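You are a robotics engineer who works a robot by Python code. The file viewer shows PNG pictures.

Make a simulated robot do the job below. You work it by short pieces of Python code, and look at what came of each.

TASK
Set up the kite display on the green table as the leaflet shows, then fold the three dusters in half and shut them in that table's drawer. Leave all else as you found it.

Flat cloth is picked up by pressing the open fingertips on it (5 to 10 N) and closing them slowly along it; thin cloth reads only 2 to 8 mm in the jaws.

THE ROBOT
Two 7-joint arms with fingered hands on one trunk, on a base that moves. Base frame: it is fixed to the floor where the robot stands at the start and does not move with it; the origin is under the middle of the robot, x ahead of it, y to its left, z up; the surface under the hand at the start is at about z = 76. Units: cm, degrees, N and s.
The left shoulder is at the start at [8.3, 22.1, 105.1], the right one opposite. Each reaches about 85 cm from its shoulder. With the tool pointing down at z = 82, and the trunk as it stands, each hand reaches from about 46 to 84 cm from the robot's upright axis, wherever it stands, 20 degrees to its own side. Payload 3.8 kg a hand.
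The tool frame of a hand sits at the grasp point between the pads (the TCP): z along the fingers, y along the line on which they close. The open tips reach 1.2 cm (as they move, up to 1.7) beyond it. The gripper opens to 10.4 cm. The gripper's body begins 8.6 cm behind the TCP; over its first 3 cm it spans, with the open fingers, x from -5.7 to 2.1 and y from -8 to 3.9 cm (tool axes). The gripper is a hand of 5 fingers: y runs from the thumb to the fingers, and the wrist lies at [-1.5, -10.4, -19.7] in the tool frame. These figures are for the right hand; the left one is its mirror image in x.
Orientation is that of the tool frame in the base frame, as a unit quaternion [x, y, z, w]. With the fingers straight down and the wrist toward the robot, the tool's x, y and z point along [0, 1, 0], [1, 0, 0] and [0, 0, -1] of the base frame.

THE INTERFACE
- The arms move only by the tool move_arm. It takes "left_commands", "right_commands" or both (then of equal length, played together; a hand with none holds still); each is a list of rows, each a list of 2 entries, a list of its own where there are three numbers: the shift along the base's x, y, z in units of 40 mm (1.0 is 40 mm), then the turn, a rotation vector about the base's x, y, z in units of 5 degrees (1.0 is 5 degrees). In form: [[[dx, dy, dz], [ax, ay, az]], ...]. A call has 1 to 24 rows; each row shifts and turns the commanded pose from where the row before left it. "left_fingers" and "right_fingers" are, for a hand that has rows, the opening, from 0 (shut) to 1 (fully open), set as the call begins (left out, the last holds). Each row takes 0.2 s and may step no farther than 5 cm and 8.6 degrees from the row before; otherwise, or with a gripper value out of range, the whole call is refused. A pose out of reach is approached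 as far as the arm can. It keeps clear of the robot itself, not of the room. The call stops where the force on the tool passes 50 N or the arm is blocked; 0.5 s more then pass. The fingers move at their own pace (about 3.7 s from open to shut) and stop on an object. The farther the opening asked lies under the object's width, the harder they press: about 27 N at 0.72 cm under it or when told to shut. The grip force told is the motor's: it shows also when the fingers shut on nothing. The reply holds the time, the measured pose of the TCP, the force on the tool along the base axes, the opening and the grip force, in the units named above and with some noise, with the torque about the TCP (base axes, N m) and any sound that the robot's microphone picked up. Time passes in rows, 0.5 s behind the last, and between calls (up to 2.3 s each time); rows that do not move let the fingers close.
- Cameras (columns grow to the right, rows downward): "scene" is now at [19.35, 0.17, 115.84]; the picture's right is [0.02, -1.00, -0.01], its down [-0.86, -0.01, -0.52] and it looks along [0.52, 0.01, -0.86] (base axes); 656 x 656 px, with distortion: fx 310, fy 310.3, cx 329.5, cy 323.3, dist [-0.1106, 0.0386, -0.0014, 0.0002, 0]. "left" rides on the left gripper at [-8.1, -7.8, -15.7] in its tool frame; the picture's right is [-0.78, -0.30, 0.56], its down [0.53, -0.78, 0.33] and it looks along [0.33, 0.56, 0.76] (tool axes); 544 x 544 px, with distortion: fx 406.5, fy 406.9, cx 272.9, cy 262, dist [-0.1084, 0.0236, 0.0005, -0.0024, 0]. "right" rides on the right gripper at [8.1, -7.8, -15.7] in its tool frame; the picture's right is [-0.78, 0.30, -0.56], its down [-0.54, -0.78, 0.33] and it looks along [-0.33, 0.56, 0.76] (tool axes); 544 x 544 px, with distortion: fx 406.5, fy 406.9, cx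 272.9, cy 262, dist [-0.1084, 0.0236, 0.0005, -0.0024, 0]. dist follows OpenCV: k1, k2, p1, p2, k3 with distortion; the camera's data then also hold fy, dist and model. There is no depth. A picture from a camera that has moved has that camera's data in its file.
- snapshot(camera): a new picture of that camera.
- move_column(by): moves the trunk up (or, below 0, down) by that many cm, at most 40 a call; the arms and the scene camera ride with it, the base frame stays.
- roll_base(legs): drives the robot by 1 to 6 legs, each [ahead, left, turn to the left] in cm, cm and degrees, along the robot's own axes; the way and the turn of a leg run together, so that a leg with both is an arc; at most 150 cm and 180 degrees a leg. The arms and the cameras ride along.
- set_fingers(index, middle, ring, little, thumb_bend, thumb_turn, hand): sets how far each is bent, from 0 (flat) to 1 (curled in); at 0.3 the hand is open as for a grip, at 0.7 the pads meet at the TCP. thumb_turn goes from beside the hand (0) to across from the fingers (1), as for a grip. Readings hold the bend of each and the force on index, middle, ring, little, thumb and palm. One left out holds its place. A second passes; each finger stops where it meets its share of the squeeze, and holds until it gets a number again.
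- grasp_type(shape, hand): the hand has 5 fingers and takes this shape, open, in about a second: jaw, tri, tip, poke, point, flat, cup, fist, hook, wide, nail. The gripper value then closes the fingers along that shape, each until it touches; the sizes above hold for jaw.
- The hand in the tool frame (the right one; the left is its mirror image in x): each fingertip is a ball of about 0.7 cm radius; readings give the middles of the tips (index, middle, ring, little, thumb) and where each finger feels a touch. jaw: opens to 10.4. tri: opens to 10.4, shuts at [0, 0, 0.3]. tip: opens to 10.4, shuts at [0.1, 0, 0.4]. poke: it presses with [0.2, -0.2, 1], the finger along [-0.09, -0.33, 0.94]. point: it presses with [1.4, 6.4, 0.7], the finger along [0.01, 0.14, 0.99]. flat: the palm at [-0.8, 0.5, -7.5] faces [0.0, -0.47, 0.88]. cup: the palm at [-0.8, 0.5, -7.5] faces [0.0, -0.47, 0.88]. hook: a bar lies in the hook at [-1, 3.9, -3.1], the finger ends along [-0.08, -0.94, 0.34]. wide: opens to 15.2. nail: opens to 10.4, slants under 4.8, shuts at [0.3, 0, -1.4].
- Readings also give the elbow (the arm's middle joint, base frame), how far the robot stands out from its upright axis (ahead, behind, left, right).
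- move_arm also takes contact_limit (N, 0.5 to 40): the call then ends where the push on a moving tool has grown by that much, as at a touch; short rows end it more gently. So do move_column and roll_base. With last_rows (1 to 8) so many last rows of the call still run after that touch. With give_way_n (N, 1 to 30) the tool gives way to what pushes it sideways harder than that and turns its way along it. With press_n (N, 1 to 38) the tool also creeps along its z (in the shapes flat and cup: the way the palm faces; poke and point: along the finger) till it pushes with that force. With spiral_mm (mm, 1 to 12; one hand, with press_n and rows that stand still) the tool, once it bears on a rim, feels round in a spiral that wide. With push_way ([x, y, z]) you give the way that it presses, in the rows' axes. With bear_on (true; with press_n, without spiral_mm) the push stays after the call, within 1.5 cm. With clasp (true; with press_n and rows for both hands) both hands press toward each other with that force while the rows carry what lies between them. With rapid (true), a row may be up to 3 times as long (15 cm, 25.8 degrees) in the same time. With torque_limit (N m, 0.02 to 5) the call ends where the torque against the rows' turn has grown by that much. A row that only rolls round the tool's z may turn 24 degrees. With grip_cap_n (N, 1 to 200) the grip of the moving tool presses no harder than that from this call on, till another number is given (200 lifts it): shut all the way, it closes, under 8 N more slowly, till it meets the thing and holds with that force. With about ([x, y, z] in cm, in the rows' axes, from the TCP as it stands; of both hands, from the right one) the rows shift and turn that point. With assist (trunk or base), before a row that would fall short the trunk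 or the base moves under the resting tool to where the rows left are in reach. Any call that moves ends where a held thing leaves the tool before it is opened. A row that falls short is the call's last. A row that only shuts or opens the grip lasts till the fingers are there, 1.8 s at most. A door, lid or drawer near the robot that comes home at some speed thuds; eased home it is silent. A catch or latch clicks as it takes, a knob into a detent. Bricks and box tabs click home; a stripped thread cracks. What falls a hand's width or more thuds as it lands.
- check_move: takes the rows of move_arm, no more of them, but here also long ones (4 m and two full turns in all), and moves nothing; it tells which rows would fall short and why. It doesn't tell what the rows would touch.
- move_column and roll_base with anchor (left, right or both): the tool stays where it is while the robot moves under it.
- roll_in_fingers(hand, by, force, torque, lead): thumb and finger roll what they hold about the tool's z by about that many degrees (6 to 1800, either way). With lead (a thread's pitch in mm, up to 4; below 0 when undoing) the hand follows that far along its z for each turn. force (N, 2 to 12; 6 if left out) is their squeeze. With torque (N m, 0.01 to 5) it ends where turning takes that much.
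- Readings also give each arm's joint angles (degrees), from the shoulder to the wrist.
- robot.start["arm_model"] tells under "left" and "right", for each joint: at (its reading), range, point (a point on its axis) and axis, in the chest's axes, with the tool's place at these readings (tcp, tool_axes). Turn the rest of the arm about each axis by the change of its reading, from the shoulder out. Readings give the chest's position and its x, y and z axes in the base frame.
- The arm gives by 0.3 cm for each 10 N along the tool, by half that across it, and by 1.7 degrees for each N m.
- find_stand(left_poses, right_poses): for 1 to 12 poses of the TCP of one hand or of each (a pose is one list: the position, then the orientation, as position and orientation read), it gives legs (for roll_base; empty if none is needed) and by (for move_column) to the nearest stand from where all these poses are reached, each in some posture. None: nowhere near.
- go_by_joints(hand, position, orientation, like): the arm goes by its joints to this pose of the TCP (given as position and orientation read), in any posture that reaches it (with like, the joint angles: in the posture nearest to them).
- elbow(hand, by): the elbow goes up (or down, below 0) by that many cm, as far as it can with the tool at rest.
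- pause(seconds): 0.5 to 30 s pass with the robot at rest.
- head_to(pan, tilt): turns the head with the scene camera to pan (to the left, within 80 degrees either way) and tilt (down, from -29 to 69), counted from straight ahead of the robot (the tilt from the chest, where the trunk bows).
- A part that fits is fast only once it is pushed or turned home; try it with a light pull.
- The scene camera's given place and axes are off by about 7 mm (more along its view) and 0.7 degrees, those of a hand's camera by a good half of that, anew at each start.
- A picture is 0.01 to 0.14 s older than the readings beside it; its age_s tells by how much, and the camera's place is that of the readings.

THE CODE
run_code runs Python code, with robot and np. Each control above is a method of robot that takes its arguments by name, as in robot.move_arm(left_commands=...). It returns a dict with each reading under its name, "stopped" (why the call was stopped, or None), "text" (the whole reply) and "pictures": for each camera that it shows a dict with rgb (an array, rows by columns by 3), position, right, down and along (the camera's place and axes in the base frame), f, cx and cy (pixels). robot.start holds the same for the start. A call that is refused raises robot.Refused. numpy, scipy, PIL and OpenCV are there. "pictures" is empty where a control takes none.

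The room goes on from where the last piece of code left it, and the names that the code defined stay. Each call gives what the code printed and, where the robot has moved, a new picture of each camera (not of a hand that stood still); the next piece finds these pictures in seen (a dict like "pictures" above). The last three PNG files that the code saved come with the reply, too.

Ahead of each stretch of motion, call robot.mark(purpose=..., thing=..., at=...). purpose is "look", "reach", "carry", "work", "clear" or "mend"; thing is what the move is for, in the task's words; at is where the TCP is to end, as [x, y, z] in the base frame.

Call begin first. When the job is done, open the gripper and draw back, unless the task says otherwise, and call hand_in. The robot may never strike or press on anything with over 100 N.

Request:
begin()

```text
The code runs in /workdir/runs/start0.
time: 0.0
left_position: [54.56, 24.78, 82.28]
left_orientation: [0.707, 0.707, 0.001, -0.001]
left_ft_force: [0.0, 0.0, 0.0]
left_moment: [0.0, 0.0, 0.0]
left_gripper_width: 10.37
left_grasp_force: 0.1
left_shape: jaw
left_bend: [0.3, 0.3, 0.3, 0.3, 0.3, 0.97]
left_finger forces: [0.0, 0.0, 0.1, 0.2, 0.1, 0.0]
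left_fingertips: [[-0.62, 5.78, 0.21], [1.14, 5.94, 0.38], [2.8, 5.99, -0.01], [4.3, 5.71, -1.9], [-0.01, -5.92, 0.27]]
left_joint angles: [35.0, 29.3, -6.7, 120.4, 25.6, -97.3, 19.7]
left_elbow: [19.89, 36.1, 81.98]
right_position: [54.07, -22.38, 85.85]
right_orientation: [0.704, 0.71, 0.0, -0.001]
right_ft_force: [0.0, 0.0, 0.0]
right_moment: [0.0, 0.0, 0.0]
right_gripper_width: 10.37
right_grasp_force: 0.1
right_shape: jaw
right_bend: [0.3, 0.3, 0.3, 0.3, 0.3, 0.97]
right_finger forces: [0.0, 0.1, 0.1, 0.0, 0.0, 0.1]
right_fingertips: [[0.59, 5.81, 0.31], [-1.1, 5.91, 0.42], [-2.75, 5.91, 0.0], [-4.35, 5.75, -1.86], [0.03, -6.0, 0.18]]
right_joint angles: [-19.5, 128.8, 27.1, 122.0, 71.7, -43.1, 71.7]
right_elbow: [21.51, -44.0, 119.51]
trunk travel left (down, up): [-14.0, 31.6]
robot x, y, heading: [0.08, -0.03, -0.0]
stands out: [62.0, 32.0, 43.0, 52.0]
chest position: [4.51, -0.02, 106.06]
chest axes: [[0.9661, 0.0, -0.2582], [0.0, 1.0, 0.0], [0.2582, 0.0, 0.9661]]
head pan, tilt: [1.1, 43.9]
at 0 s; pictures: scene, right, left
```

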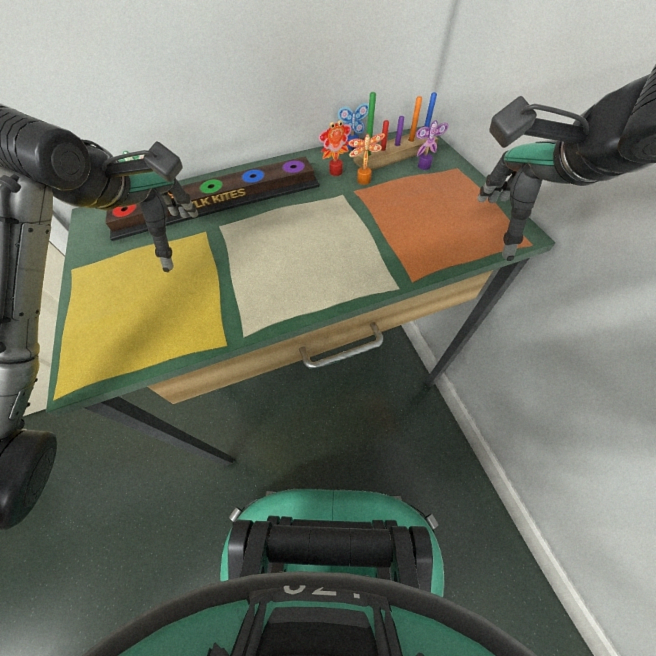

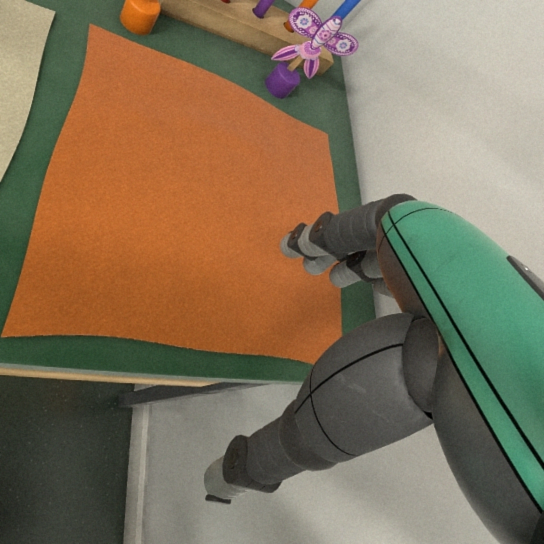

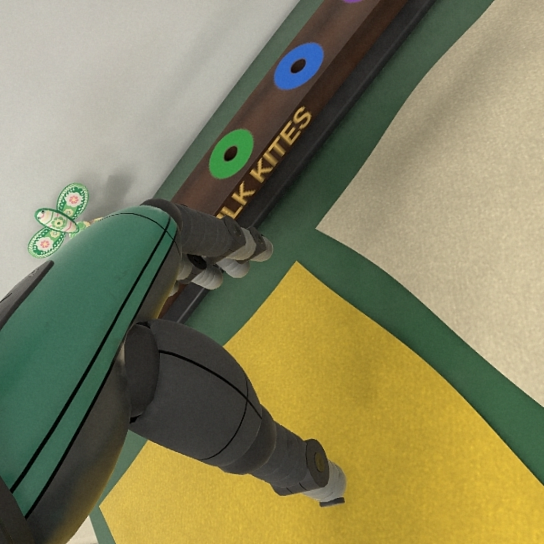

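```python
import numpy as np, cv2
from PIL import Image
print(robot.start.keys())
P=robot.start['pictures']
for k,v in P.items():
    print(k,{a:(b if a!='rgb' else b.shape) for a,b in v.items()})
def crop(p,x0,y0,x1,y1,name,s=None):
    im=p['rgb'][y0:y1,x0:x1]
    if s is None: s=max(1,int(1100/max(x1-x0,y1-y0)))
    im=cv2.resize(im,None,fx=s,fy=s,interpolation=cv2.INTER_CUBIC)
    Image.fromarray(im).save(name)
crop(P['scene'],290,70,470,210,'a.png',6)
crop(P['scene'],60,110,340,270,'b.png',4)
print(robot.start['arm_model'])
print([m for m in dir(robot) if not m.startswith('_')])
```

```text
dict_keys(['stopped', 'text', 'time', 'left_position', 'left_orientation', 'left_ft_force', 'left_moment', 'left_gripper_width', 'left_grasp_force', 'left_shape', 'left_bend', 'left_finger forces', 'left_fingertips', 'left_joint angles', 'left_elbow', 'right_position', 'right_orientation', 'right_ft_force', 'right_moment', 'right_gripper_width', 'right_grasp_force', 'right_shape', 'right_bend', 'right_finger forces', 'right_fingertips', 'right_joint angles', 'right_elbow', 'trunk travel left (down, up)', 'robot x, y, heading', 'stands out', 'chest position', 'chest axes', 'head pan, tilt', 'pictures', 'arm_model'])
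scene {'position': array([ 19.35,   0.17, 115.84]), 'right': array([ 0.0191, -0.9998, -0.0051]), 'down': array([-0.8559, -0.0137, -0.517 ]), 'along': array([ 0.5168,  0.0143, -0.856 ]), 'f': 310.0, 'cx': 329.5, 'cy': 323.3, 'fy': 310.3, 'dist': array([-0.1106,  0.0386, -0.0014,  0.0002,  0.    ]), 'model': 'radial', 'age_s': 0.018, 'rgb': (656, 656, 3)}
right {'position': array([ 46.23, -14.34, 101.58]), 'right': array([ 0.3041, -0.7748,  0.5543]), 'down': array([-0.7731, -0.5406, -0.3316]), 'along': array([ 0.5566, -0.3277, -0.7635]), 'f': 406.5, 'cx': 272.9, 'cy': 262.0, 'fy': 406.9, 'dist': array([-0.1084,  0.0236,  0.0005, -0.0024,  0.    ]), 'model': 'radial', 'age_s': 0.043, 'rgb': (544, 544, 3)}
left {'position': array([46.8 , 16.53, 98.01]), 'right': array([-0.2969, -0.7741, -0.559 ]), 'down': array([-0.7771,  0.5362, -0.3297]), 'along': array([ 0.555 ,  0.3365, -0.7608]), 'f': 406.5, 'cx': 272.9, 'cy': 262.0, 'fy': 406.9, 'dist': array([-0.1084,  0.0236,  0.0005, -0.0024,  0.    ]), 'model': 'radial', 'age_s': 0.033, 'rgb': (544, 544, 3)}
{'left': {'at': [35.04, 29.3, -6.68, 120.4, 25.6, -97.3, 19.66], 'range': [[-66.0, 170.0], [-23.0, 147.0], [-147.0, 147.0], [2.0, 144.0], [-164.0, 164.0], [-115.0, 115.0], [-172.0, 172.0]], 'point': [[3.96, 15.21, 0.02], [3.96, 22.11, 0.02], [8.35, 26.4, -6.23], [21.09, 36.1, -19.28], [28.63, 33.68, -11.78], [39.25, 26.21, 6.35], [43.58, 26.22, 2.97]], 'axis': [[0.0, -1.0, 0.0], [0.8185, 0.0, 0.5744], [-0.501, -0.4894, 0.7138], [0.1839, -0.8662, -0.4647], [-0.476, 0.3351, -0.8131], [-0.2057, -0.9413, -0.2676], [-0.7877, -0.003, 0.6161]], 'slides': [False, False, False, False, False, False, False], 'tcp': [54.44, 24.78, -10.01], 'tool_axes': [[-0.0016, 1.0, 0.0028], [0.9661, 0.0008, 0.2583], [0.2583, 0.0031, -0.9661]]}, 'right':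 {'at': [-19.53, 128.83, 27.1, 122.03, 71.74, -43.1, 71.67], 'range': [[-66.0, 170.0], [-23.0, 147.0], [-147.0, 147.0], [2.0, 144.0], [-164.0, 164.0], [-115.0, 115.0], [-172.0, 172.0]], 'point': [[3.96, -15.21, 0.02], [3.96, -22.11, 0.02], [5.8, -28.93, 5.2], [12.91, -44.01, 17.39], [22.29, -38.64, 15.97], [37.92, -24.02, 9.68], [42.25, -23.98, 6.29]], 'axis': [[0.0, -1.0, 0.0], [-0.9426, 0.0, 0.334], [0.2094, -0.779, 0.5911], [-0.1978, 0.5582, 0.8058], [0.7007, 0.6553, -0.282], [0.589, -0.3084, 0.747], [0.7867, 0.0074, -0.6173]], 'slides': [False, False, False, False, False, False, False], 'tcp': [53.07, -22.38, -6.7], 'tool_axes': [[-0.0098, 1.0, -0.0005], [0.9664, 0.0096, 0.2569], [0.2568, 0.0021, -0.9665]]}}
['Refused', 'start']
at 0 s; pictures: a.png, b.png
```

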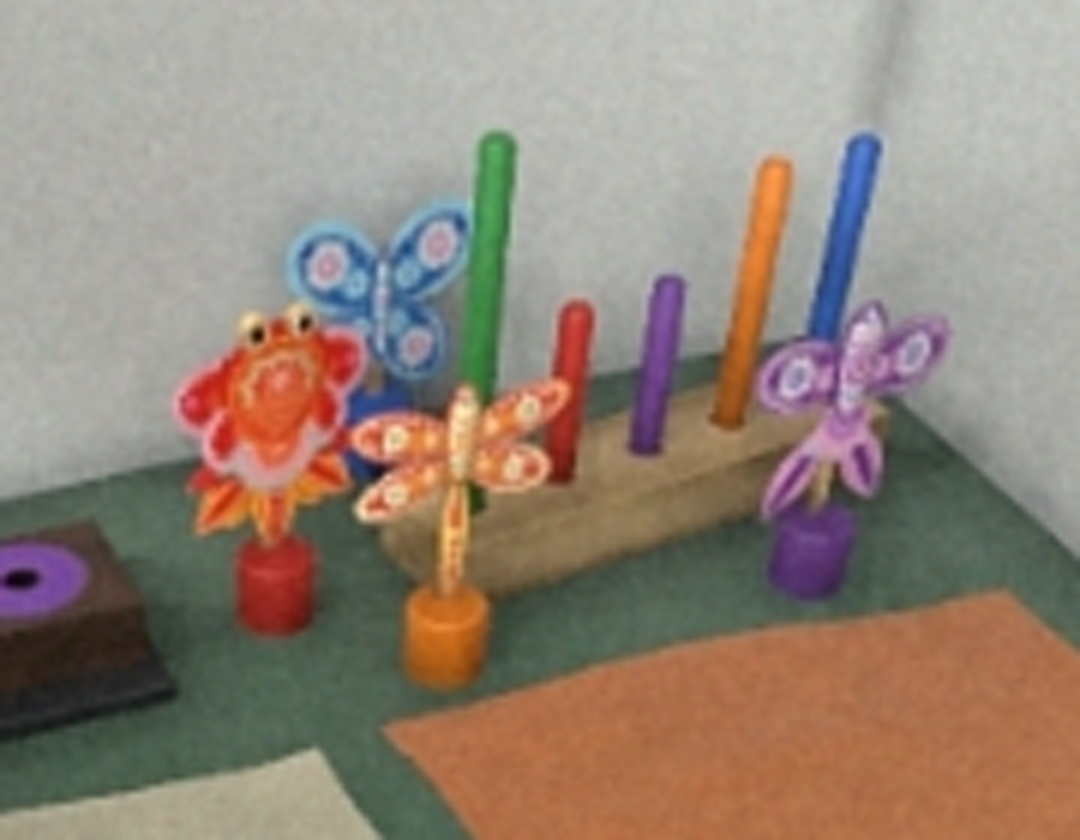

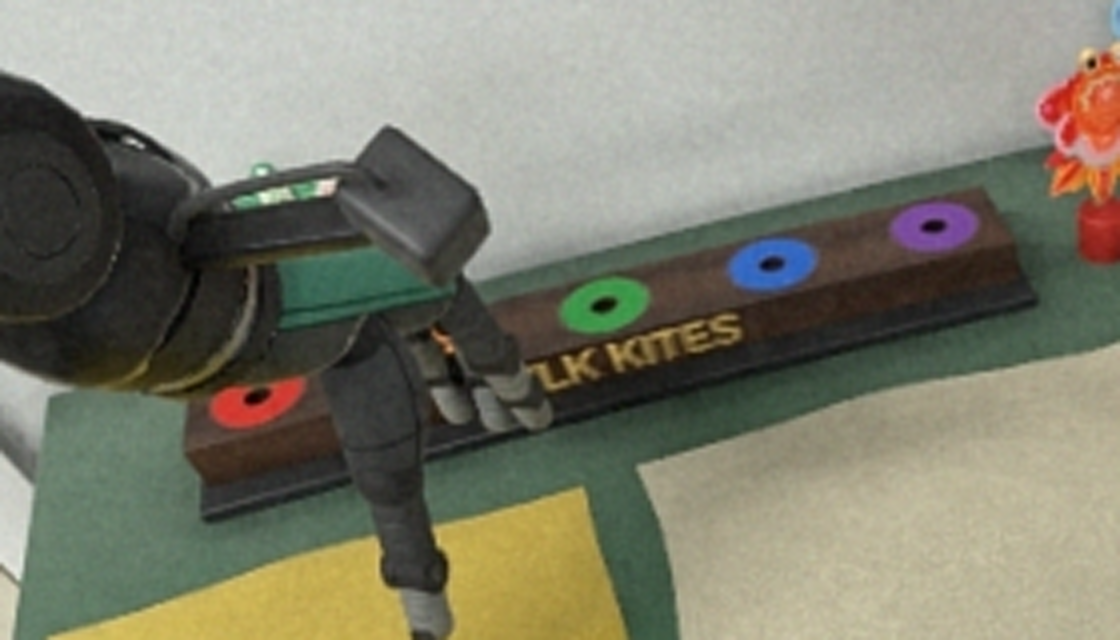

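```python
S0=P
robot.mark(purpose="look",thing="leaflet",at=[54.56,24.78,82.28])
r=robot.head_to(pan=25,tilt=15)
print(r['text'])
```

```text
time: 1.3
left_position: [54.56, 24.79, 82.29]
left_orientation: [0.707, 0.707, 0.001, -0.001]
left_ft_force: [0.1, -0.1, 0.0]
left_moment: [0.0, 0.03, 0.0]
left_gripper_width: 10.37
left_grasp_force: 0.0
left_shape: jaw
left_bend: [0.3, 0.3, 0.3, 0.3, 0.3, 0.97]
left_finger forces: [0.0, 0.1, 0.1, 0.0, 0.0, 0.1]
left_fingertips: [[-0.62, 5.78, 0.21], [1.14, 5.94, 0.38], [2.8, 5.99, -0.01], [4.3, 5.71, -1.9], [-0.01, -5.92, 0.27]]
left_joint angles: [35.0, 29.3, -6.7, 120.4, 25.6, -97.3, 19.7]
left_elbow: [19.89, 36.1, 81.98]
right_position: [54.07, -22.39, 85.85]
right_orientation: [0.704, 0.71, 0.0, -0.001]
right_ft_force: [0.0, 0.0, 0.0]
right_moment: [0.0, -0.01, 0.0]
right_gripper_width: 10.37
right_grasp_force: 0.1
right_shape: jaw
right_bend: [0.3, 0.3, 0.3, 0.3, 0.3, 0.97]
right_finger forces: [0.0, 0.1, 0.0, 0.0, 0.1, 0.0]
right_fingertips: [[0.59, 5.81, 0.31], [-1.1, 5.91, 0.42], [-2.75, 5.91, 0.0], [-4.35, 5.75, -1.86], [0.03, -6.0, 0.18]]
right_joint angles: [-19.5, 128.8, 27.1, 122.0, 71.7, -43.1, 71.7]
right_elbow: [21.51, -44.0, 119.51]
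trunk travel left (down, up): [-14.0, 31.6]
robot x, y, heading: [0.08, -0.03, -0.0]
stands out: [62.0, 32.0, 43.0, 52.0]
chest position: [4.51, -0.02, 106.06]
chest axes: [[0.9661, 0.0, -0.2582], [0.0, 1.0, 0.0], [0.2582, 0.0, 0.9661]]
head pan, tilt: [25.1, 15.1]
at 1 s; pictures: scene
```

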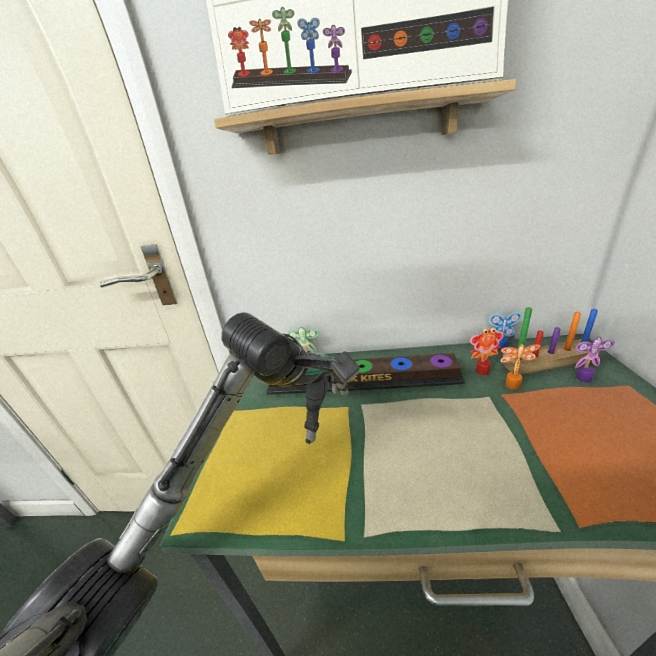

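```python
S1=dict(seen)
r=robot.head_to(pan=20,tilt=-18)
s=robot.snapshot(camera='scene')['pictures']['scene']
S2={'scene':s}
print({a:b for a,b in s.items() if a!='rgb'})
crop(s,150,100,520,400,'a.png',3)
```

```text
{'position': array([ 21.3 ,   2.93, 126.11]), 'right': array([ 0.3309, -0.9395, -0.0885]), 'down': array([ 0.0361,  0.1063, -0.9937]), 'along': array([0.943 , 0.3257, 0.0691]), 'f': 310.0, 'cx': 329.5, 'cy': 323.3, 'fy': 310.3, 'dist': array([-0.1106,  0.0386, -0.0014,  0.0002,  0.    ]), 'model': 'radial', 'age_s': 0.034}
at 3 s; pictures: scene, a.png
```

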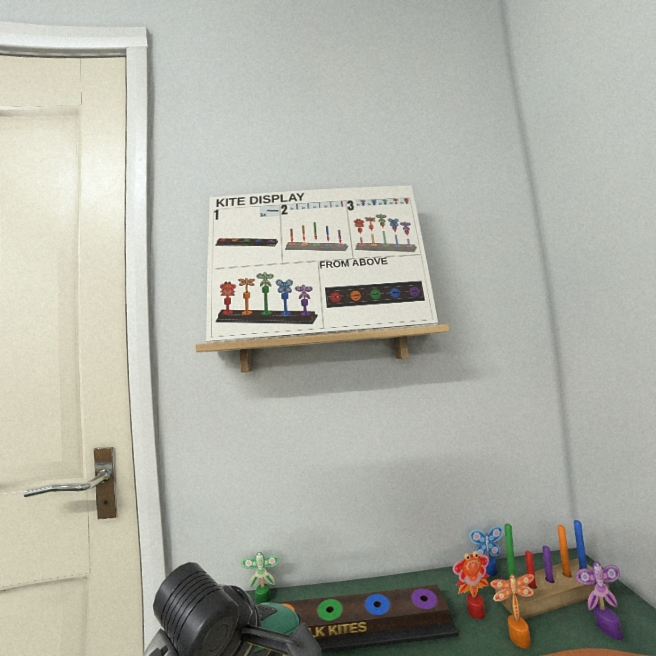

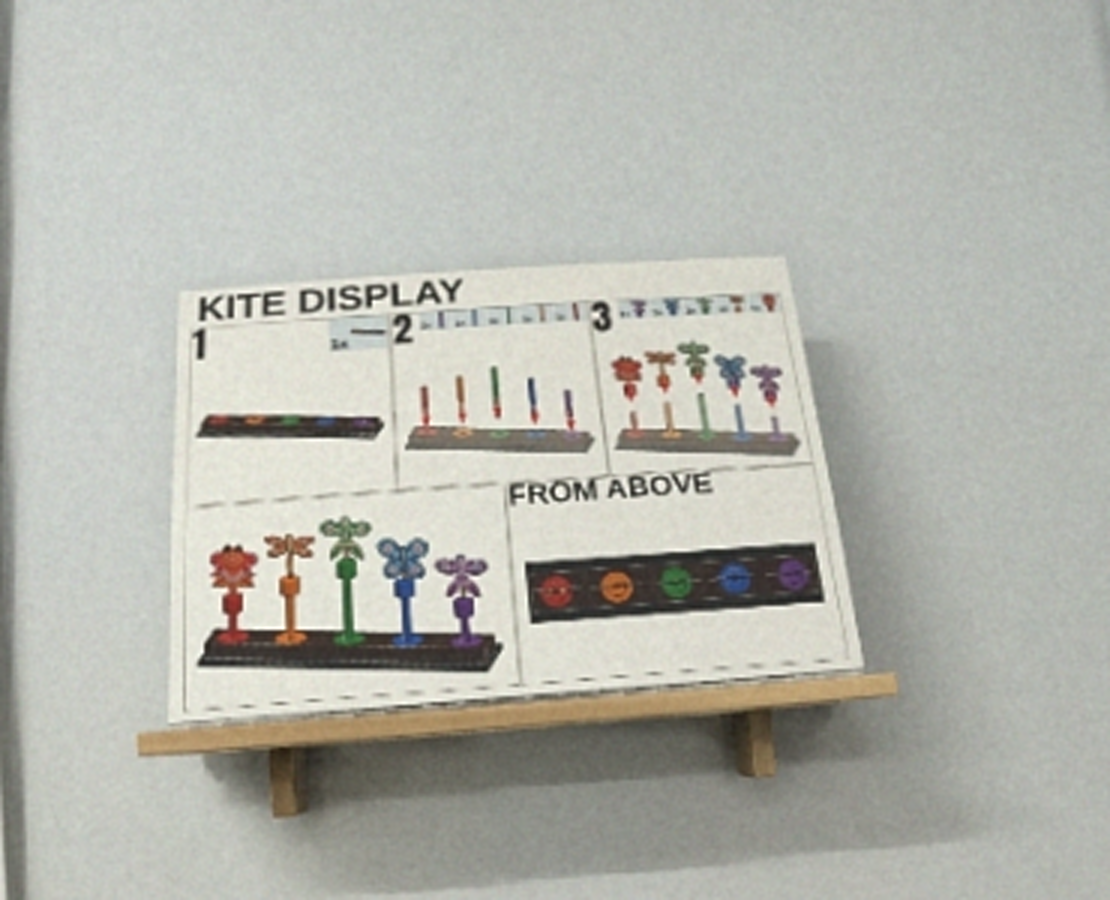

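```python
def snap(cam,n=4):
    ps=[robot.snapshot(camera=cam)['pictures'][cam] for i in range(n)]
    p=dict(ps[-1]); p['rgb']=np.clip(np.mean([q['rgb'].astype(float) for q in ps],0)+.5,0,255).astype(np.uint8)
    return p
s=snap('scene',8); S2={'scene':s}
crop(s,205,180,440,340,'a.png',6)
crop(s,430,500,650,656,'b.png',6)
crop(s,220,530,470,656,'c.png',5)
```

```text
at 3 s; pictures: a.png, b.png, c.png
```

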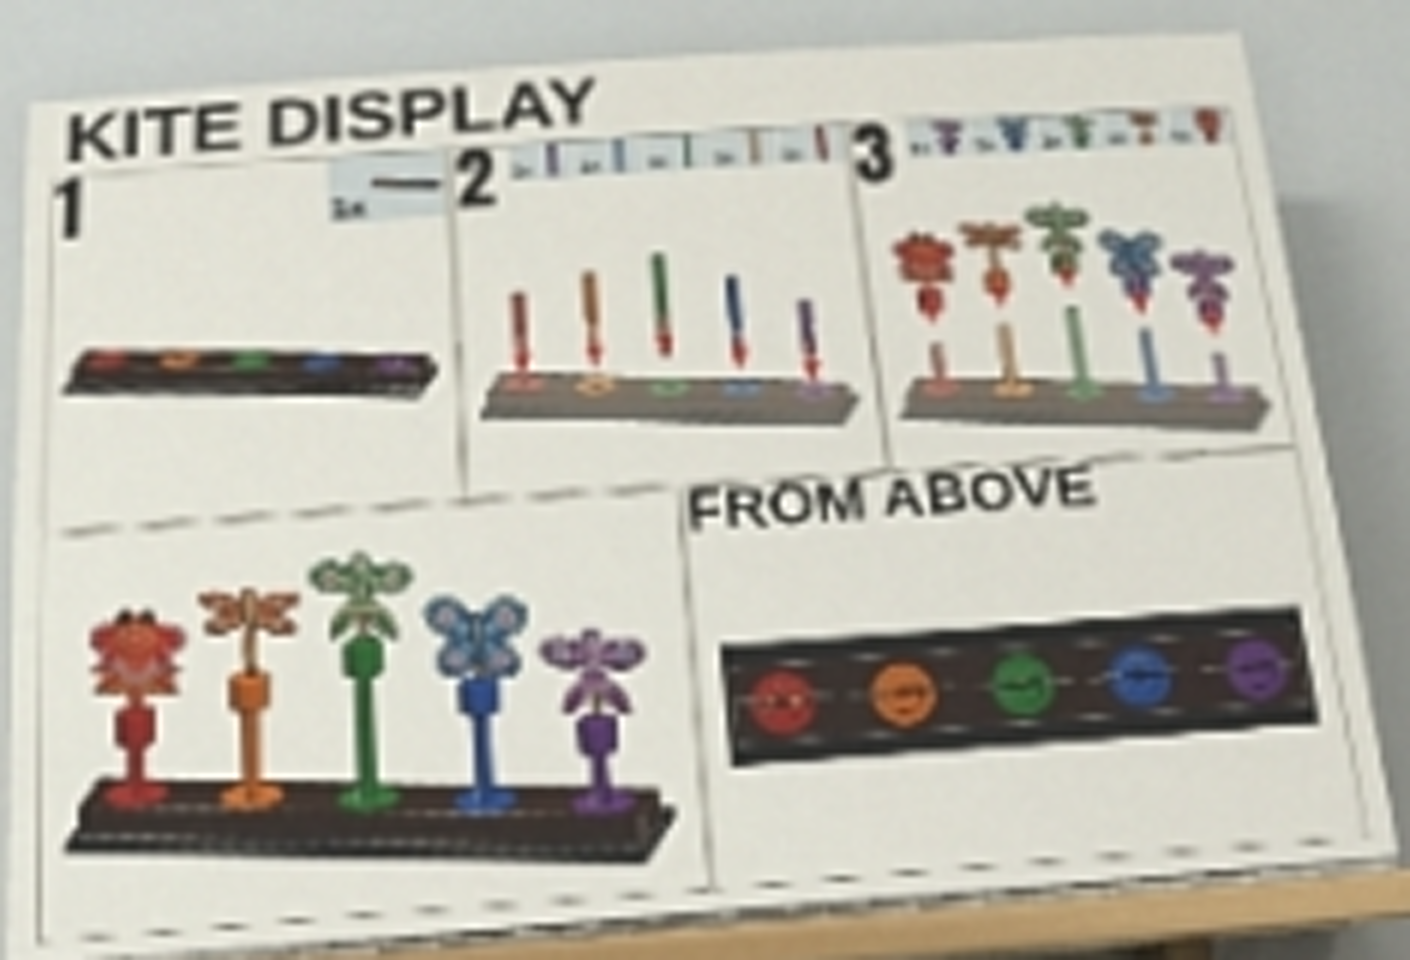

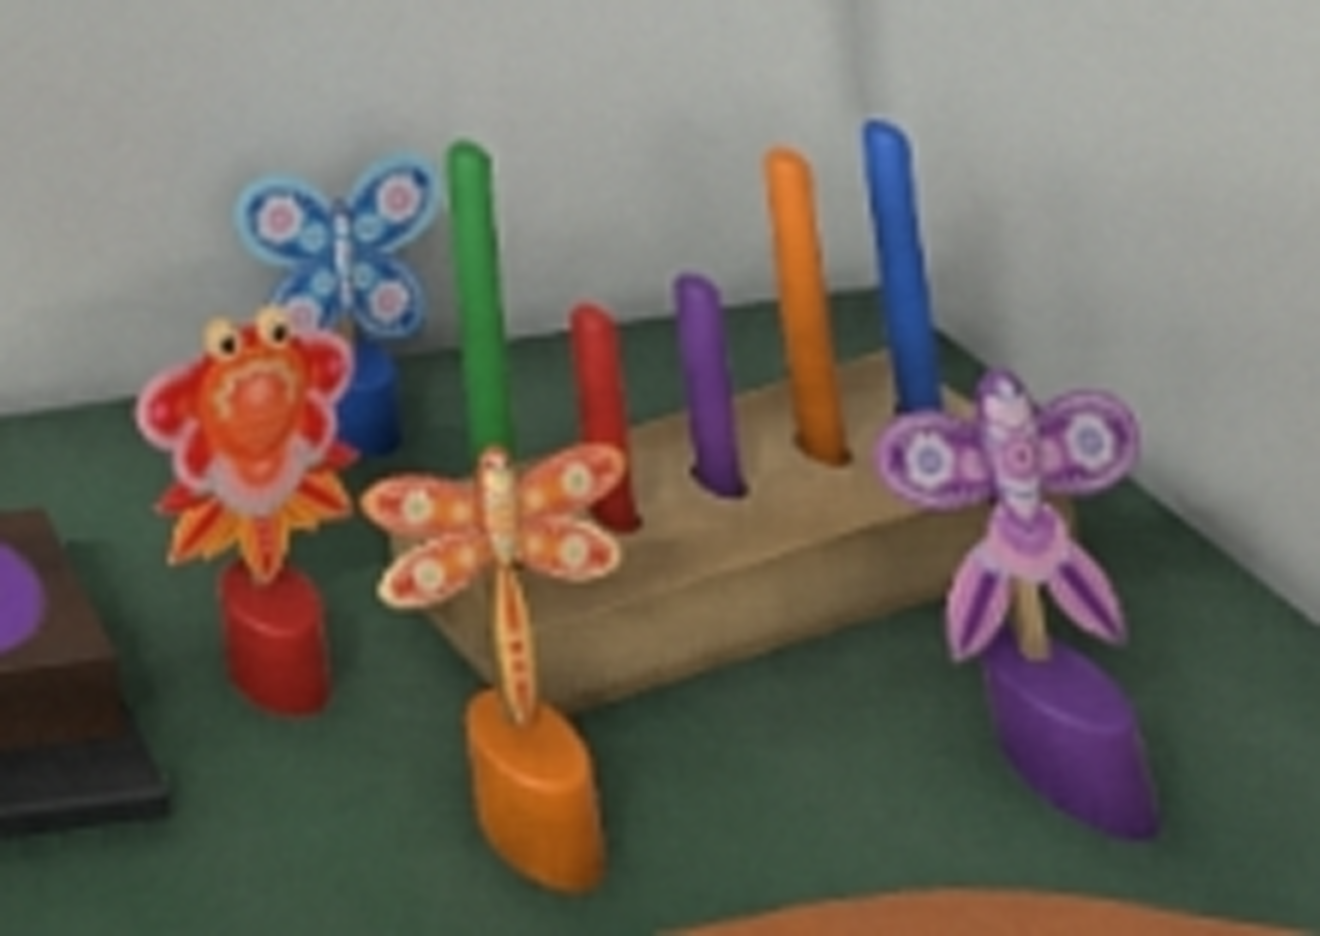

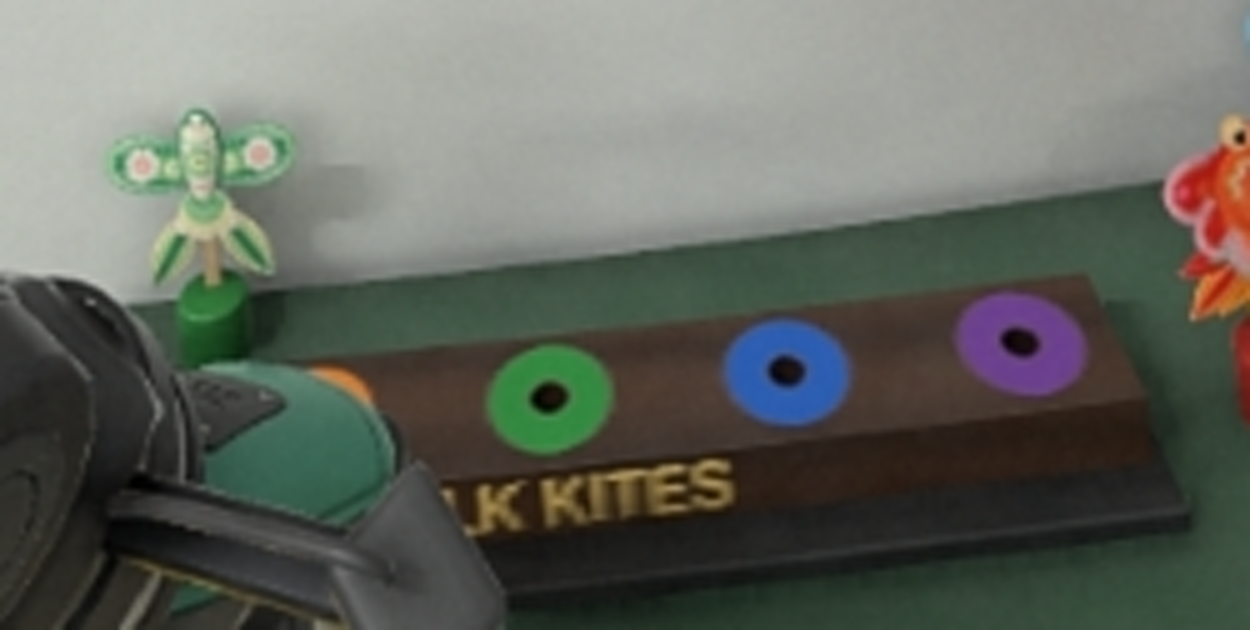

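```python
np.set_printoptions(precision=2,suppress=True)
from scipy.spatial.transform import Rotation as Rot
def K_(p): return np.array([[p['f'],0,p['cx']],[0,p['fy'],p['cy']],[0,0,1.]])
def Rc(p): 
    R=np.array([p['right'],p['down'],p['along']]).T
    u,s,vt=np.linalg.svd(R); return u@vt
def ray(p,u,v):
    x=cv2.undistortPointsIter(np.array([[[u,v]]],float),K_(p),np.array(p['dist'],float),None,None,(cv2.TERM_CRITERIA_COUNT|cv2.TERM_CRITERIA_EPS,50,1e-9))[0,0]
    d=Rc(p)@np.array([x[0],x[1],1]); return np.array(p['position'],float),d/np.linalg.norm(d)
def onz(p,u,v,z):
    o,d=ray(p,u,v); return o+d*(z-o[2])/d[2]
def proj(p,X):
    X=np.atleast_2d(np.array(X,float)); c=(X-p['position'])@Rc(p)
    uv,_=cv2.projectPoints(c,np.zeros(3),np.zeros(3),K_(p),np.array(p['dist'],float)); return uv[:,0].squeeze()
def tri(obs):
    A=np.zeros((3,3));b=np.zeros(3);rs=[]
    for p,u,v in obs:
        o,d=ray(p,u,v);M=np.eye(3)-np.outer(d,d);A+=M;b+=M@o;rs.append((o,M))
    X=np.linalg.solve(A,b); return X,np.array([np.linalg.norm(M@(X-o)) for o,M in rs])
s0=S0['scene'];l0=S0['left'];r0=S0['right'];s1=S1['scene'];s2=S2['scene']
print('green hole',tri([(s0,60+604/4,110+304/4),(l0,231,153),(s2,220+549/5,530+397/5)]))
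print('blue hole',tri([(s0,60+772/4,110+263/4),(l0,298,66),(s2,220+786/5,530+370/5)]))
print('orange duster corner',tri([(s0,290+385/6,70+730/6),(r0,90,24)]))
print('orange duster corner2',tri([(s0,290+1005/6,70+592/6),(r0,327,133)]))
print('orange duster corner3',tri([(s0,412,281),(r0,2,336)]))
print('white duster corner',tri([(s0,60+637/4,110+466/4),(l0,316,228)]))
print('yellow duster corner',tri([(s0,60+584/4,110+488/4),(l0,297,261)]))
for n,uv in dict(tFL=(48,409),tFR=(555,243),tBL=(72,209),tBR=(436,134),yFL=(55,398),yFR=(227,346),yBR=(206,232),yBL=(72,269),wFL=(243,336),wFR=(399,289),wBR=(343,195),wBL=(219,226),oFL=(412,281),oFR=(532,244),oBR=(458,169),oBL=(354,192)).items():
    print(n,onz(s0,*uv,76))
```

```text
green hole (array([69.36, 23.88, 81.02]), array([0.64, 0.43, 0.21]))
blue hole (array([74.43, 16.9 , 79.4 ]), array([0.77, 0.43, 0.37]))
orange duster corner (array([71.93, -3.5 , 78.14]), array([0.19, 0.19]))
orange duster corner2 (array([ 73.34, -22.62,  82.96]), array([0.01, 0.01]))
orange duster corner3 (array([ 50.14, -12.1 ,  77.9 ]), array([0.11, 0.11]))
white duster corner (array([62.04, 21.51, 77.93]), array([0.44, 0.44]))
yellow duster corner (array([60.35, 23.4 , 78.36]), array([0.35, 0.35]))
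tFL [28.9  39.44 76.  ]
tFR [ 61.76 -41.51  76.  ]
tBL [70.87 56.32 76.  ]
tBR [100.2  -25.29  76.  ]
yFL [30.47 39.17 76.  ]
yFR [39.29 15.71 76.  ]
yBR [63.13 24.55 76.  ]
yBL [54.1 47.9 76. ]
wFL [41.  13.6 76. ]
wFR [ 50.05 -10.28  76.  ]
wBR [74.08 -1.34 76.  ]
wBL [64.74 22.37 76.  ]
oFL [ 51.76 -12.62  76.  ]
oFR [ 61.27 -36.71  76.  ]
oBR [ 84.66 -27.53  76.  ]
oBL [75.13 -3.62 76.  ]
at 3 s; pictures: none, as the robot has not moved
```

```python
TH=np.radians(21.5)
def setT(th):
    global U,V,Z,RT,TH
    TH=th;U=np.array([np.cos(th),np.sin(th),0]);V=np.array([-np.sin(th),np.cos(th),0]);Z=np.array([0,0,1.]);RT=np.array([U,V,Z]).T
setT(TH)
T=lambda X:np.array(X)@RT
B=lambda X:np.array(X)@RT.T
for n,uv in dict(tFL=(48,409),tFR=(555,243),tBL=(72,209),tBR=(436,134),yFL=(55,398),yFR=(227,346),yBR=(206,232),yBL=(72,269),wFL=(243,336),wFR=(399,289),wBR=(343,195),wBL=(219,226),oFL=(412,281),oFR=(532,244),oBR=(458,169),oBL=(354,192)).items():
    print(n,T(onz(s0,*uv,76)))
for uv in [(440,405),(500,510),(583,654),(233,461),(429,385)]: print('floor',uv,T(onz(s0,*uv,0)))
print('base front',onz(s0,330,490,25),onz(s0,222,560,25),onz(s0,440,560,25))
c0=lambda x,y:(290+x/6,70+y/6)
c2=lambda x,y:(430+x/6,500+y/6)
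for n,a,b in [('grod',(497,140),(468,152)),('rrod',(578,308),(592,315)),('prod',(670,282),(697,285)),('orod',(776,163),(787,160)),('brod',(865,140),(885,133)),('prod hole',(646,447),(720,485)),('orod hole',(728,420),(823,452)),('rk top',(277,315),(248,325)),('ok top',(467,387),(495,450)),('pk top',(873,300),(997,372)),('ok sock top',(450,603),(525,735)),('pk sock top',(816,520),(1050,675))]:
    X,e=tri([(s0,*c0(*a)),(s2,*c2(*b))]);print(n,T(X),e)
for n,a in [('red',(275,612)),('or',(445,665)),('pur',(807,577)),('blue',(372,465))]: print(n,T(onz(s0,*c0(*a),76)))
print('green kite',T(onz(s2,220+213/5,530+297/5,78.5)))
for n,a in [('r',(256,398)),('g',(604,304)),('b',(772,263)),('p',(934,226))]: print(n,T(onz(s0,60+a[0]/4,110+a[1]/4,79.5)))
crop(s0,130,250,530,430,'a.png',3)
crop(s1,230,290,630,420,'b.png',3)
crop(r0,100,0,400,150,'c.png',4)
r=robot.check_move(right_commands=[[[2,0,2],[0,0,0]]]);print(r)
```

```text
tFL [41.34 26.11 76.  ]
tFR [ 42.25 -61.25  76.  ]
tBL [86.58 26.42 76.  ]
tBR [ 83.96 -60.25  76.  ]
yFL [42.71 25.28 76.  ]
yFR [42.32  0.21 76.  ]
yBR [67.73 -0.3  76.  ]
yBL [67.9  24.74 76.  ]
wFL [43.13 -2.38 76.  ]
wFR [ 42.8  -27.91  76.  ]
wBR [ 68.43 -28.4   76.  ]
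wBL [68.44 -2.92 76.  ]
oFL [ 43.53 -30.71  76.  ]
oFR [ 43.55 -56.61  76.  ]
oBR [ 68.68 -56.64  76.  ]
oBL [ 68.57 -30.9   76.  ]
floor (440, 405) [ 34.7  -57.64   0.  ]
floor (500, 510) [ -4.7  -58.71   0.  ]
floor (583, 654) [-40.66 -58.95   0.  ]
floor (233, 461) [42.51 21.04  0.  ]
floor (429, 385) [ 43.38 -57.61   0.  ]
base front [22.64  0.57 25.  ] [ 5.78 26.82 25.  ] [  6.84 -26.68  25.  ]
grod [ 69.15 -33.31  94.02] [0.07 0.07]
rrod [ 69.26 -36.55  88.99] [0.12 0.12]
prod [ 69.52 -39.79  89.17] [0.09 0.09]
orod [ 69.74 -42.93  92.03] [0.05 0.05]
brod [ 70.03 -46.14  92.18] [0.04 0.04]
prod hole [ 68.73 -39.32  84.49] [0.19 0.19]
orod hole [ 69.14 -42.57  84.64] [0.14 0.14]
rk top [ 68.79 -26.67  90.53] [0.18 0.18]
ok top [ 64.15 -30.45  90.05] [0.14 0.14]
pk top [ 63.3  -42.55  90.99] [0.09 0.09]
ok sock top [ 63.69 -30.2   83.87] [0.24 0.24]
pk sock top [ 63.29 -42.47  84.44] [0.11 0.11]
red [ 76.61 -29.98  76.  ]
or [ 71.42 -34.48  76.  ]
pur [ 72.07 -49.79  76.  ]
blue [ 84.84 -37.31  76.  ]
green kite [82.45 10.31 78.5 ]
r [76.02 13.37 79.5 ]
g [76.39 -3.57 79.5 ]
b [ 76.44 -12.07  79.5 ]
p [ 76.46 -20.57  79.5 ]
{'stopped': None, 'text': 'every row is in reach\nright fingertips at the last pose, as now bent (base frame): [[67.8, -21.7, 93.6], [68.0, -23.4, 93.5], [68.0, -25.1, 93.9], [67.8, -26.6, 95.8], [56.1, -22.4, 93.7]]', 'every row is in reach': '', 'right fingertips at the last pose, as now bent (base frame)': [[67.8, -21.7, 93.6], [68.0, -23.4, 93.5], [68.0, -25.1, 93.9], [67.8, -26.6, 95.8], [56.1, -22.4, 93.7]], 'pictures': {}}
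at 3 s; pictures: scene, a.png, b.png, c.png
```

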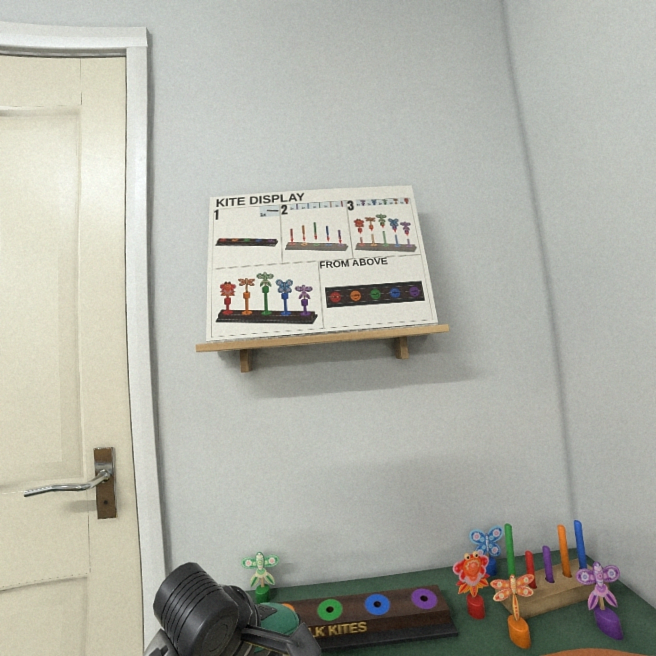

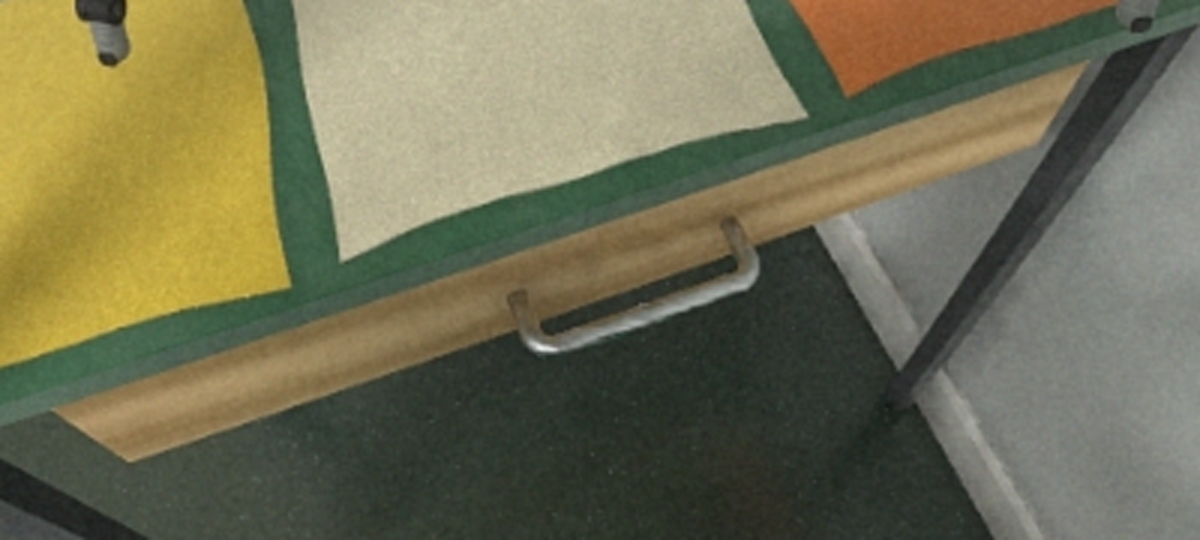

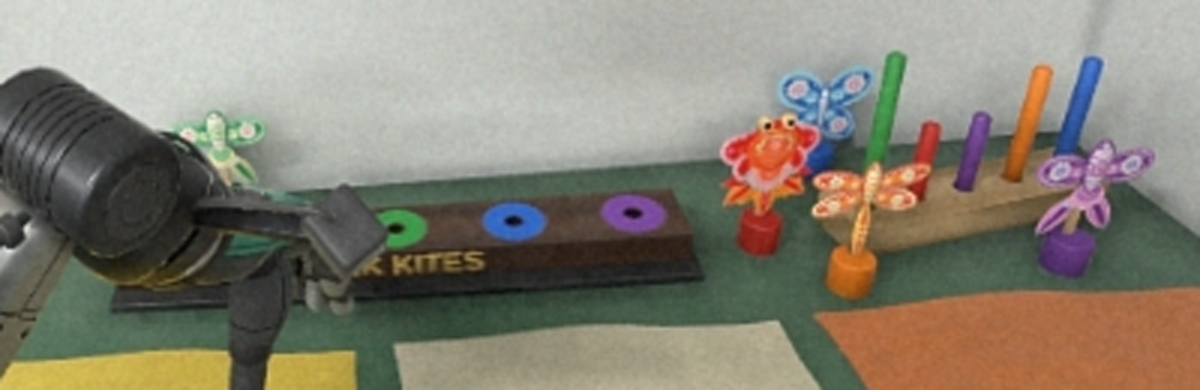

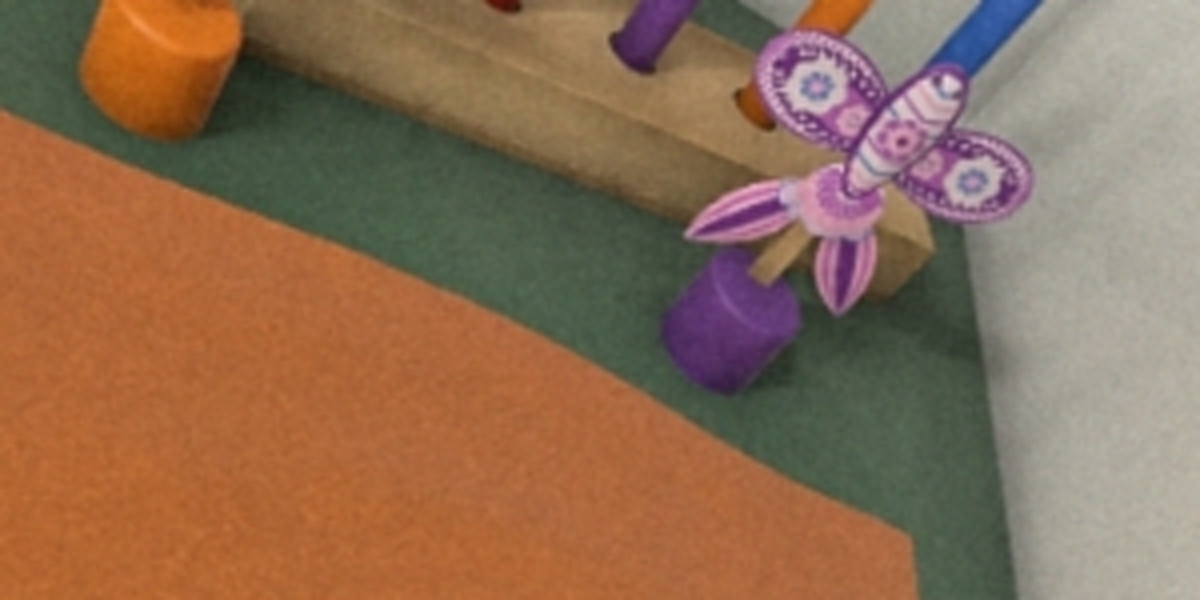

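```python
from scipy.optimize import least_squares
AM=robot.start['arm_model']
def fk_chest(h,q):
    m=AM[h];R=np.eye(3);t=np.zeros(3);pts=[]
    for i in range(7):
        p=np.array(m['point'][i]);a=np.array(m['axis'][i]);a=a/np.linalg.norm(a)
        pts.append(R@p+t)
        Ri=Rot.from_rotvec(a*np.radians(q[i]-m['at'][i])).as_matrix()
        t=R@(p-Ri@p)+t;R=R@Ri
    return R@np.array(m['tcp'])+t,R@np.array(m['tool_axes']).T,np.array(pts)
def chest_of(r): return np.array(r['chest position']),np.array(r['chest axes']).T
def fk(h,q,ch):
    p,R,pts=fk_chest(h,q);c,Rc_=ch
    return Rc_@p+c,Rc_@R,pts@Rc_.T+c
ch0=chest_of(robot.start)
print(fk('right',robot.start['right_joint angles'],ch0))
def chest_at(u,v,hd,dz=0):
    Rz=Rot.from_euler('z',np.degrees(TH)+hd,degrees=True).as_matrix()
    return B([u,v,0])+Rz@(ch0[0]+[0,0,dz]),Rz@ch0[1]
def ik(h,p,R,ch,q0,w=0.02,elb=None):
    rg=np.array(AM[h]['range']);q0=np.clip(np.array(q0,float),rg[:,0]+1e-3,rg[:,1]-1e-3)
    def f(q):
        P_,R_,pts=fk(h,q,ch)
        e=[*(P_-p),*(30*Rot.from_matrix(R_@R.T).as_rotvec()),*(w*0.1*(q-q0))]
        if elb is not None: e+=list(0.02*(pts[3]-elb))
        return e
    s=least_squares(f,q0,bounds=(rg[:,0],rg[:,1]));return s.x,np.linalg.norm(s.fun[:6])
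def Rdown(yaw=0,pitch=0):
    # table-frame yaw; pitch>0: fingers point forward
    R0=np.array([[0,1,0],[1,0,0],[0,0,-1.]]).T
    return RT@Rot.from_euler('z',yaw,degrees=True).as_matrix()@Rot.from_euler('y',-pitch,degrees=True).as_matrix()@R0
def Rside(h,yaw,t):
    R0=np.array([[0,1,0],[1,0,0],[0,0,-1.]]).T
    s=-90 if h=='right' else 90
    return RT@Rot.from_euler('z',yaw,degrees=True).as_matrix()@Rot.from_euler('y',-t,degrees=True).as_matrix()@Rot.from_euler('z',s,degrees=True).as_matrix()@R0
def track(h,poses,ch,q,n=8,verbose=True):
    p0,R0,_=fk(h,q,ch)
    for name,p,R in poses:
        rv=Rot.from_matrix(R@R0.T).as_rotvec()
        for k in range(1,n+1):
            q,e=ik(h,p0+(p-p0)*k/n,Rot.from_rotvec(rv*k/n).as_matrix()@R0,ch,q)
        pts=fk(h,q,ch)[2]
        if verbose: print(name,q.round(0),round(e,2),'elb',T(pts[3]).round(0),'wr',T(pts[5]).round(0))
        p0,R0=p,R
    return q
for st in [(14,1,5),(15,-2,0)]:
    ch=chest_at(*st);print(st)
    q=track('right',[('grod',B([77,-39,88]),Rdown(-10)),('ghole',B([76.3,-3.6,88]),Rdown(15)),('rhole',B([76.3,13.4,84]),Rdown(30)),('brod',B([78,-54,86]),Rdown(-25)),
      ('okite',B([71.4,-34.5,77.7]),Rside('right',10,45)),('orod',B([76.3,5,86]),Rside('right',10,45)),('rk',B([76.6,-30,77.7]),Rside('right',10,45)),('rrod',B([76.3,13.4,84]),Rside('right',10,45)),('bk',B([83,-37,77.7]),Rside('right',10,40)),('pk',B([72,-50,77.7]),Rside('right',10,45))],ch,robot.start['right_joint angles'])
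    q=track('left',[('gk',B([82.5,10,77.7]),Rside('left',-10,35)),('grod',B([76.3,-3.6,90]),Rside('left',-10,35))],ch,robot.start['left_joint angles'])
def vert(p,uv,base):
    o,d=ray(p,*uv);k=((np.array(base)-o)[:2]@d[:2])/(d[:2]@d[:2]);return o+k*d
for n,b,a in [('or',(445,665),(467,387)),('pur',(807,577),(873,300)),('or sock',(445,665),(450,603))]: print(n,T(vert(s0,c0(*a),onz(s0,*c0(*b),76))))
```

```text
(array([ 54.09, -22.42,  85.92]), array([[-0.01,  1.  , -0.  ],
       [ 1.  ,  0.01,  0.  ],
       [ 0.  , -0.  , -1.  ]]), array([[  8.34, -15.23, 105.06],
       [  8.34, -22.13, 105.06],
       [ 11.45, -28.95, 109.58],
       [ 21.46, -44.04, 119.52],
       [ 30.16, -38.67, 115.74],
       [ 43.66, -24.06, 105.64],
       [ 46.97, -24.02, 101.26]]))
(14, 1, 5)
grod [-14. 114.  18.  96.  87. -45.  40.] 0.0 elb [ 35. -46. 115.] wr [ 66. -39. 108.]
ghole [-40. 147.  50. 101.  83. -45.  62.] 0.0 elb [ 47. -32. 118.] wr [ 67.  -8. 108.]
rhole [-66. 147.  77. 100.  65. -47.  55.] 7.92 elb [ 51. -32. 108.] wr [ 65.  -2. 103.]
brod [-61. 101.  74.  73.  76. -55.  30.] 0.0 elb [ 35. -48. 106.] wr [ 68. -51. 106.]
okite [-66.  99.  53. 124.  16. -75. 168.] 0.0 elb [ 34. -48. 104.] wr [ 55. -27.  91.]
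orod [-66. 147.  76. 112.  46. -95. 172.] 10.67 elb [ 51. -32. 108.] wr [ 58.   0. 103.]
rk [-66. 115.  54. 115.  24. -77. 172.] 0.05 elb [ 41. -45. 106.] wr [ 60. -22.  91.]
rrod [-66. 147.  76. 113.  46. -88. 172.] 17.51 elb [ 51. -32. 108.] wr [ 58.   0. 102.]
bk [-64. 117.  54.  96.  34. -63. 158.] 0.0 elb [ 42. -44. 106.] wr [ 68. -29.  92.]
pk [-61.  82.  53. 109.  18. -51. 149.] 0.0 elb [ 26. -50. 103.] wr [ 55. -42.  91.]
gk [ 52. -15. -28.  71. -39. -90. 112.] 0.0 elb [40. 17. 85.] wr [68.  2. 93.]
grod [  70.  -23.  -47.   68.  -24. -114.  122.] 0.0 elb [44. 12. 92.] wr [ 62. -12. 105.]
(15, -2, 0)
grod [-23. 124.  25.  97.  88. -42.  47.] 0.0 elb [ 36. -48. 117.] wr [ 66. -39. 108.]
ghole [-66. 147.  83.  98.  66. -63.  58.] 1.34 elb [ 49. -38. 109.] wr [ 66.  -9. 108.]
rhole [-66. 147.  77. 106.  62. -43.  57.] 13.46 elb [ 49. -38. 109.] wr [ 62.  -8. 103.]
brod [-63. 108.  75.  78.  73. -56.  37.] 0.0 elb [ 35. -51. 107.] wr [ 68. -51. 106.]
okite [-66. 112.  53. 124.  20. -79. 172.] 0.28 elb [ 37. -50. 105.] wr [ 55. -27.  91.]
orod [-66. 147.  77. 116.  44. -89. 172.] 15.59 elb [ 49. -38. 109.] wr [ 57.  -6. 103.]
rk [-66. 126.  56. 113.  29. -79. 172.] 1.25 elb [ 43. -46. 106.] wr [ 60. -23.  92.]
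rrod [-66. 147.  77. 117.  44. -83. 172.] 22.49 elb [ 49. -38. 108.] wr [ 56.  -6. 102.]
bk [-65. 128.  54.  95.  36. -66. 162.] 0.0 elb [ 43. -46. 107.] wr [ 68. -29.  92.]
pk [-60.  93.  49. 112.  17. -56. 156.] 0.0 elb [ 27. -53. 104.] wr [ 55. -42.  91.]
gk [ 46.  -8. -23.  84. -39. -92. 107.] 0.0 elb [40. 15. 82.] wr [68.  2. 93.]
grod [  56.  -23.  -33.   84.  -46. -113.  107.] 0.0 elb [42.  7. 87.] wr [ 62. -12. 105.]
or [ 71.48 -34.36  85.95]
pur [ 72.17 -49.66  86.12]
or sock [ 71.44 -34.45  78.43]
at 3 s; pictures: none, as the robot has not moved
```

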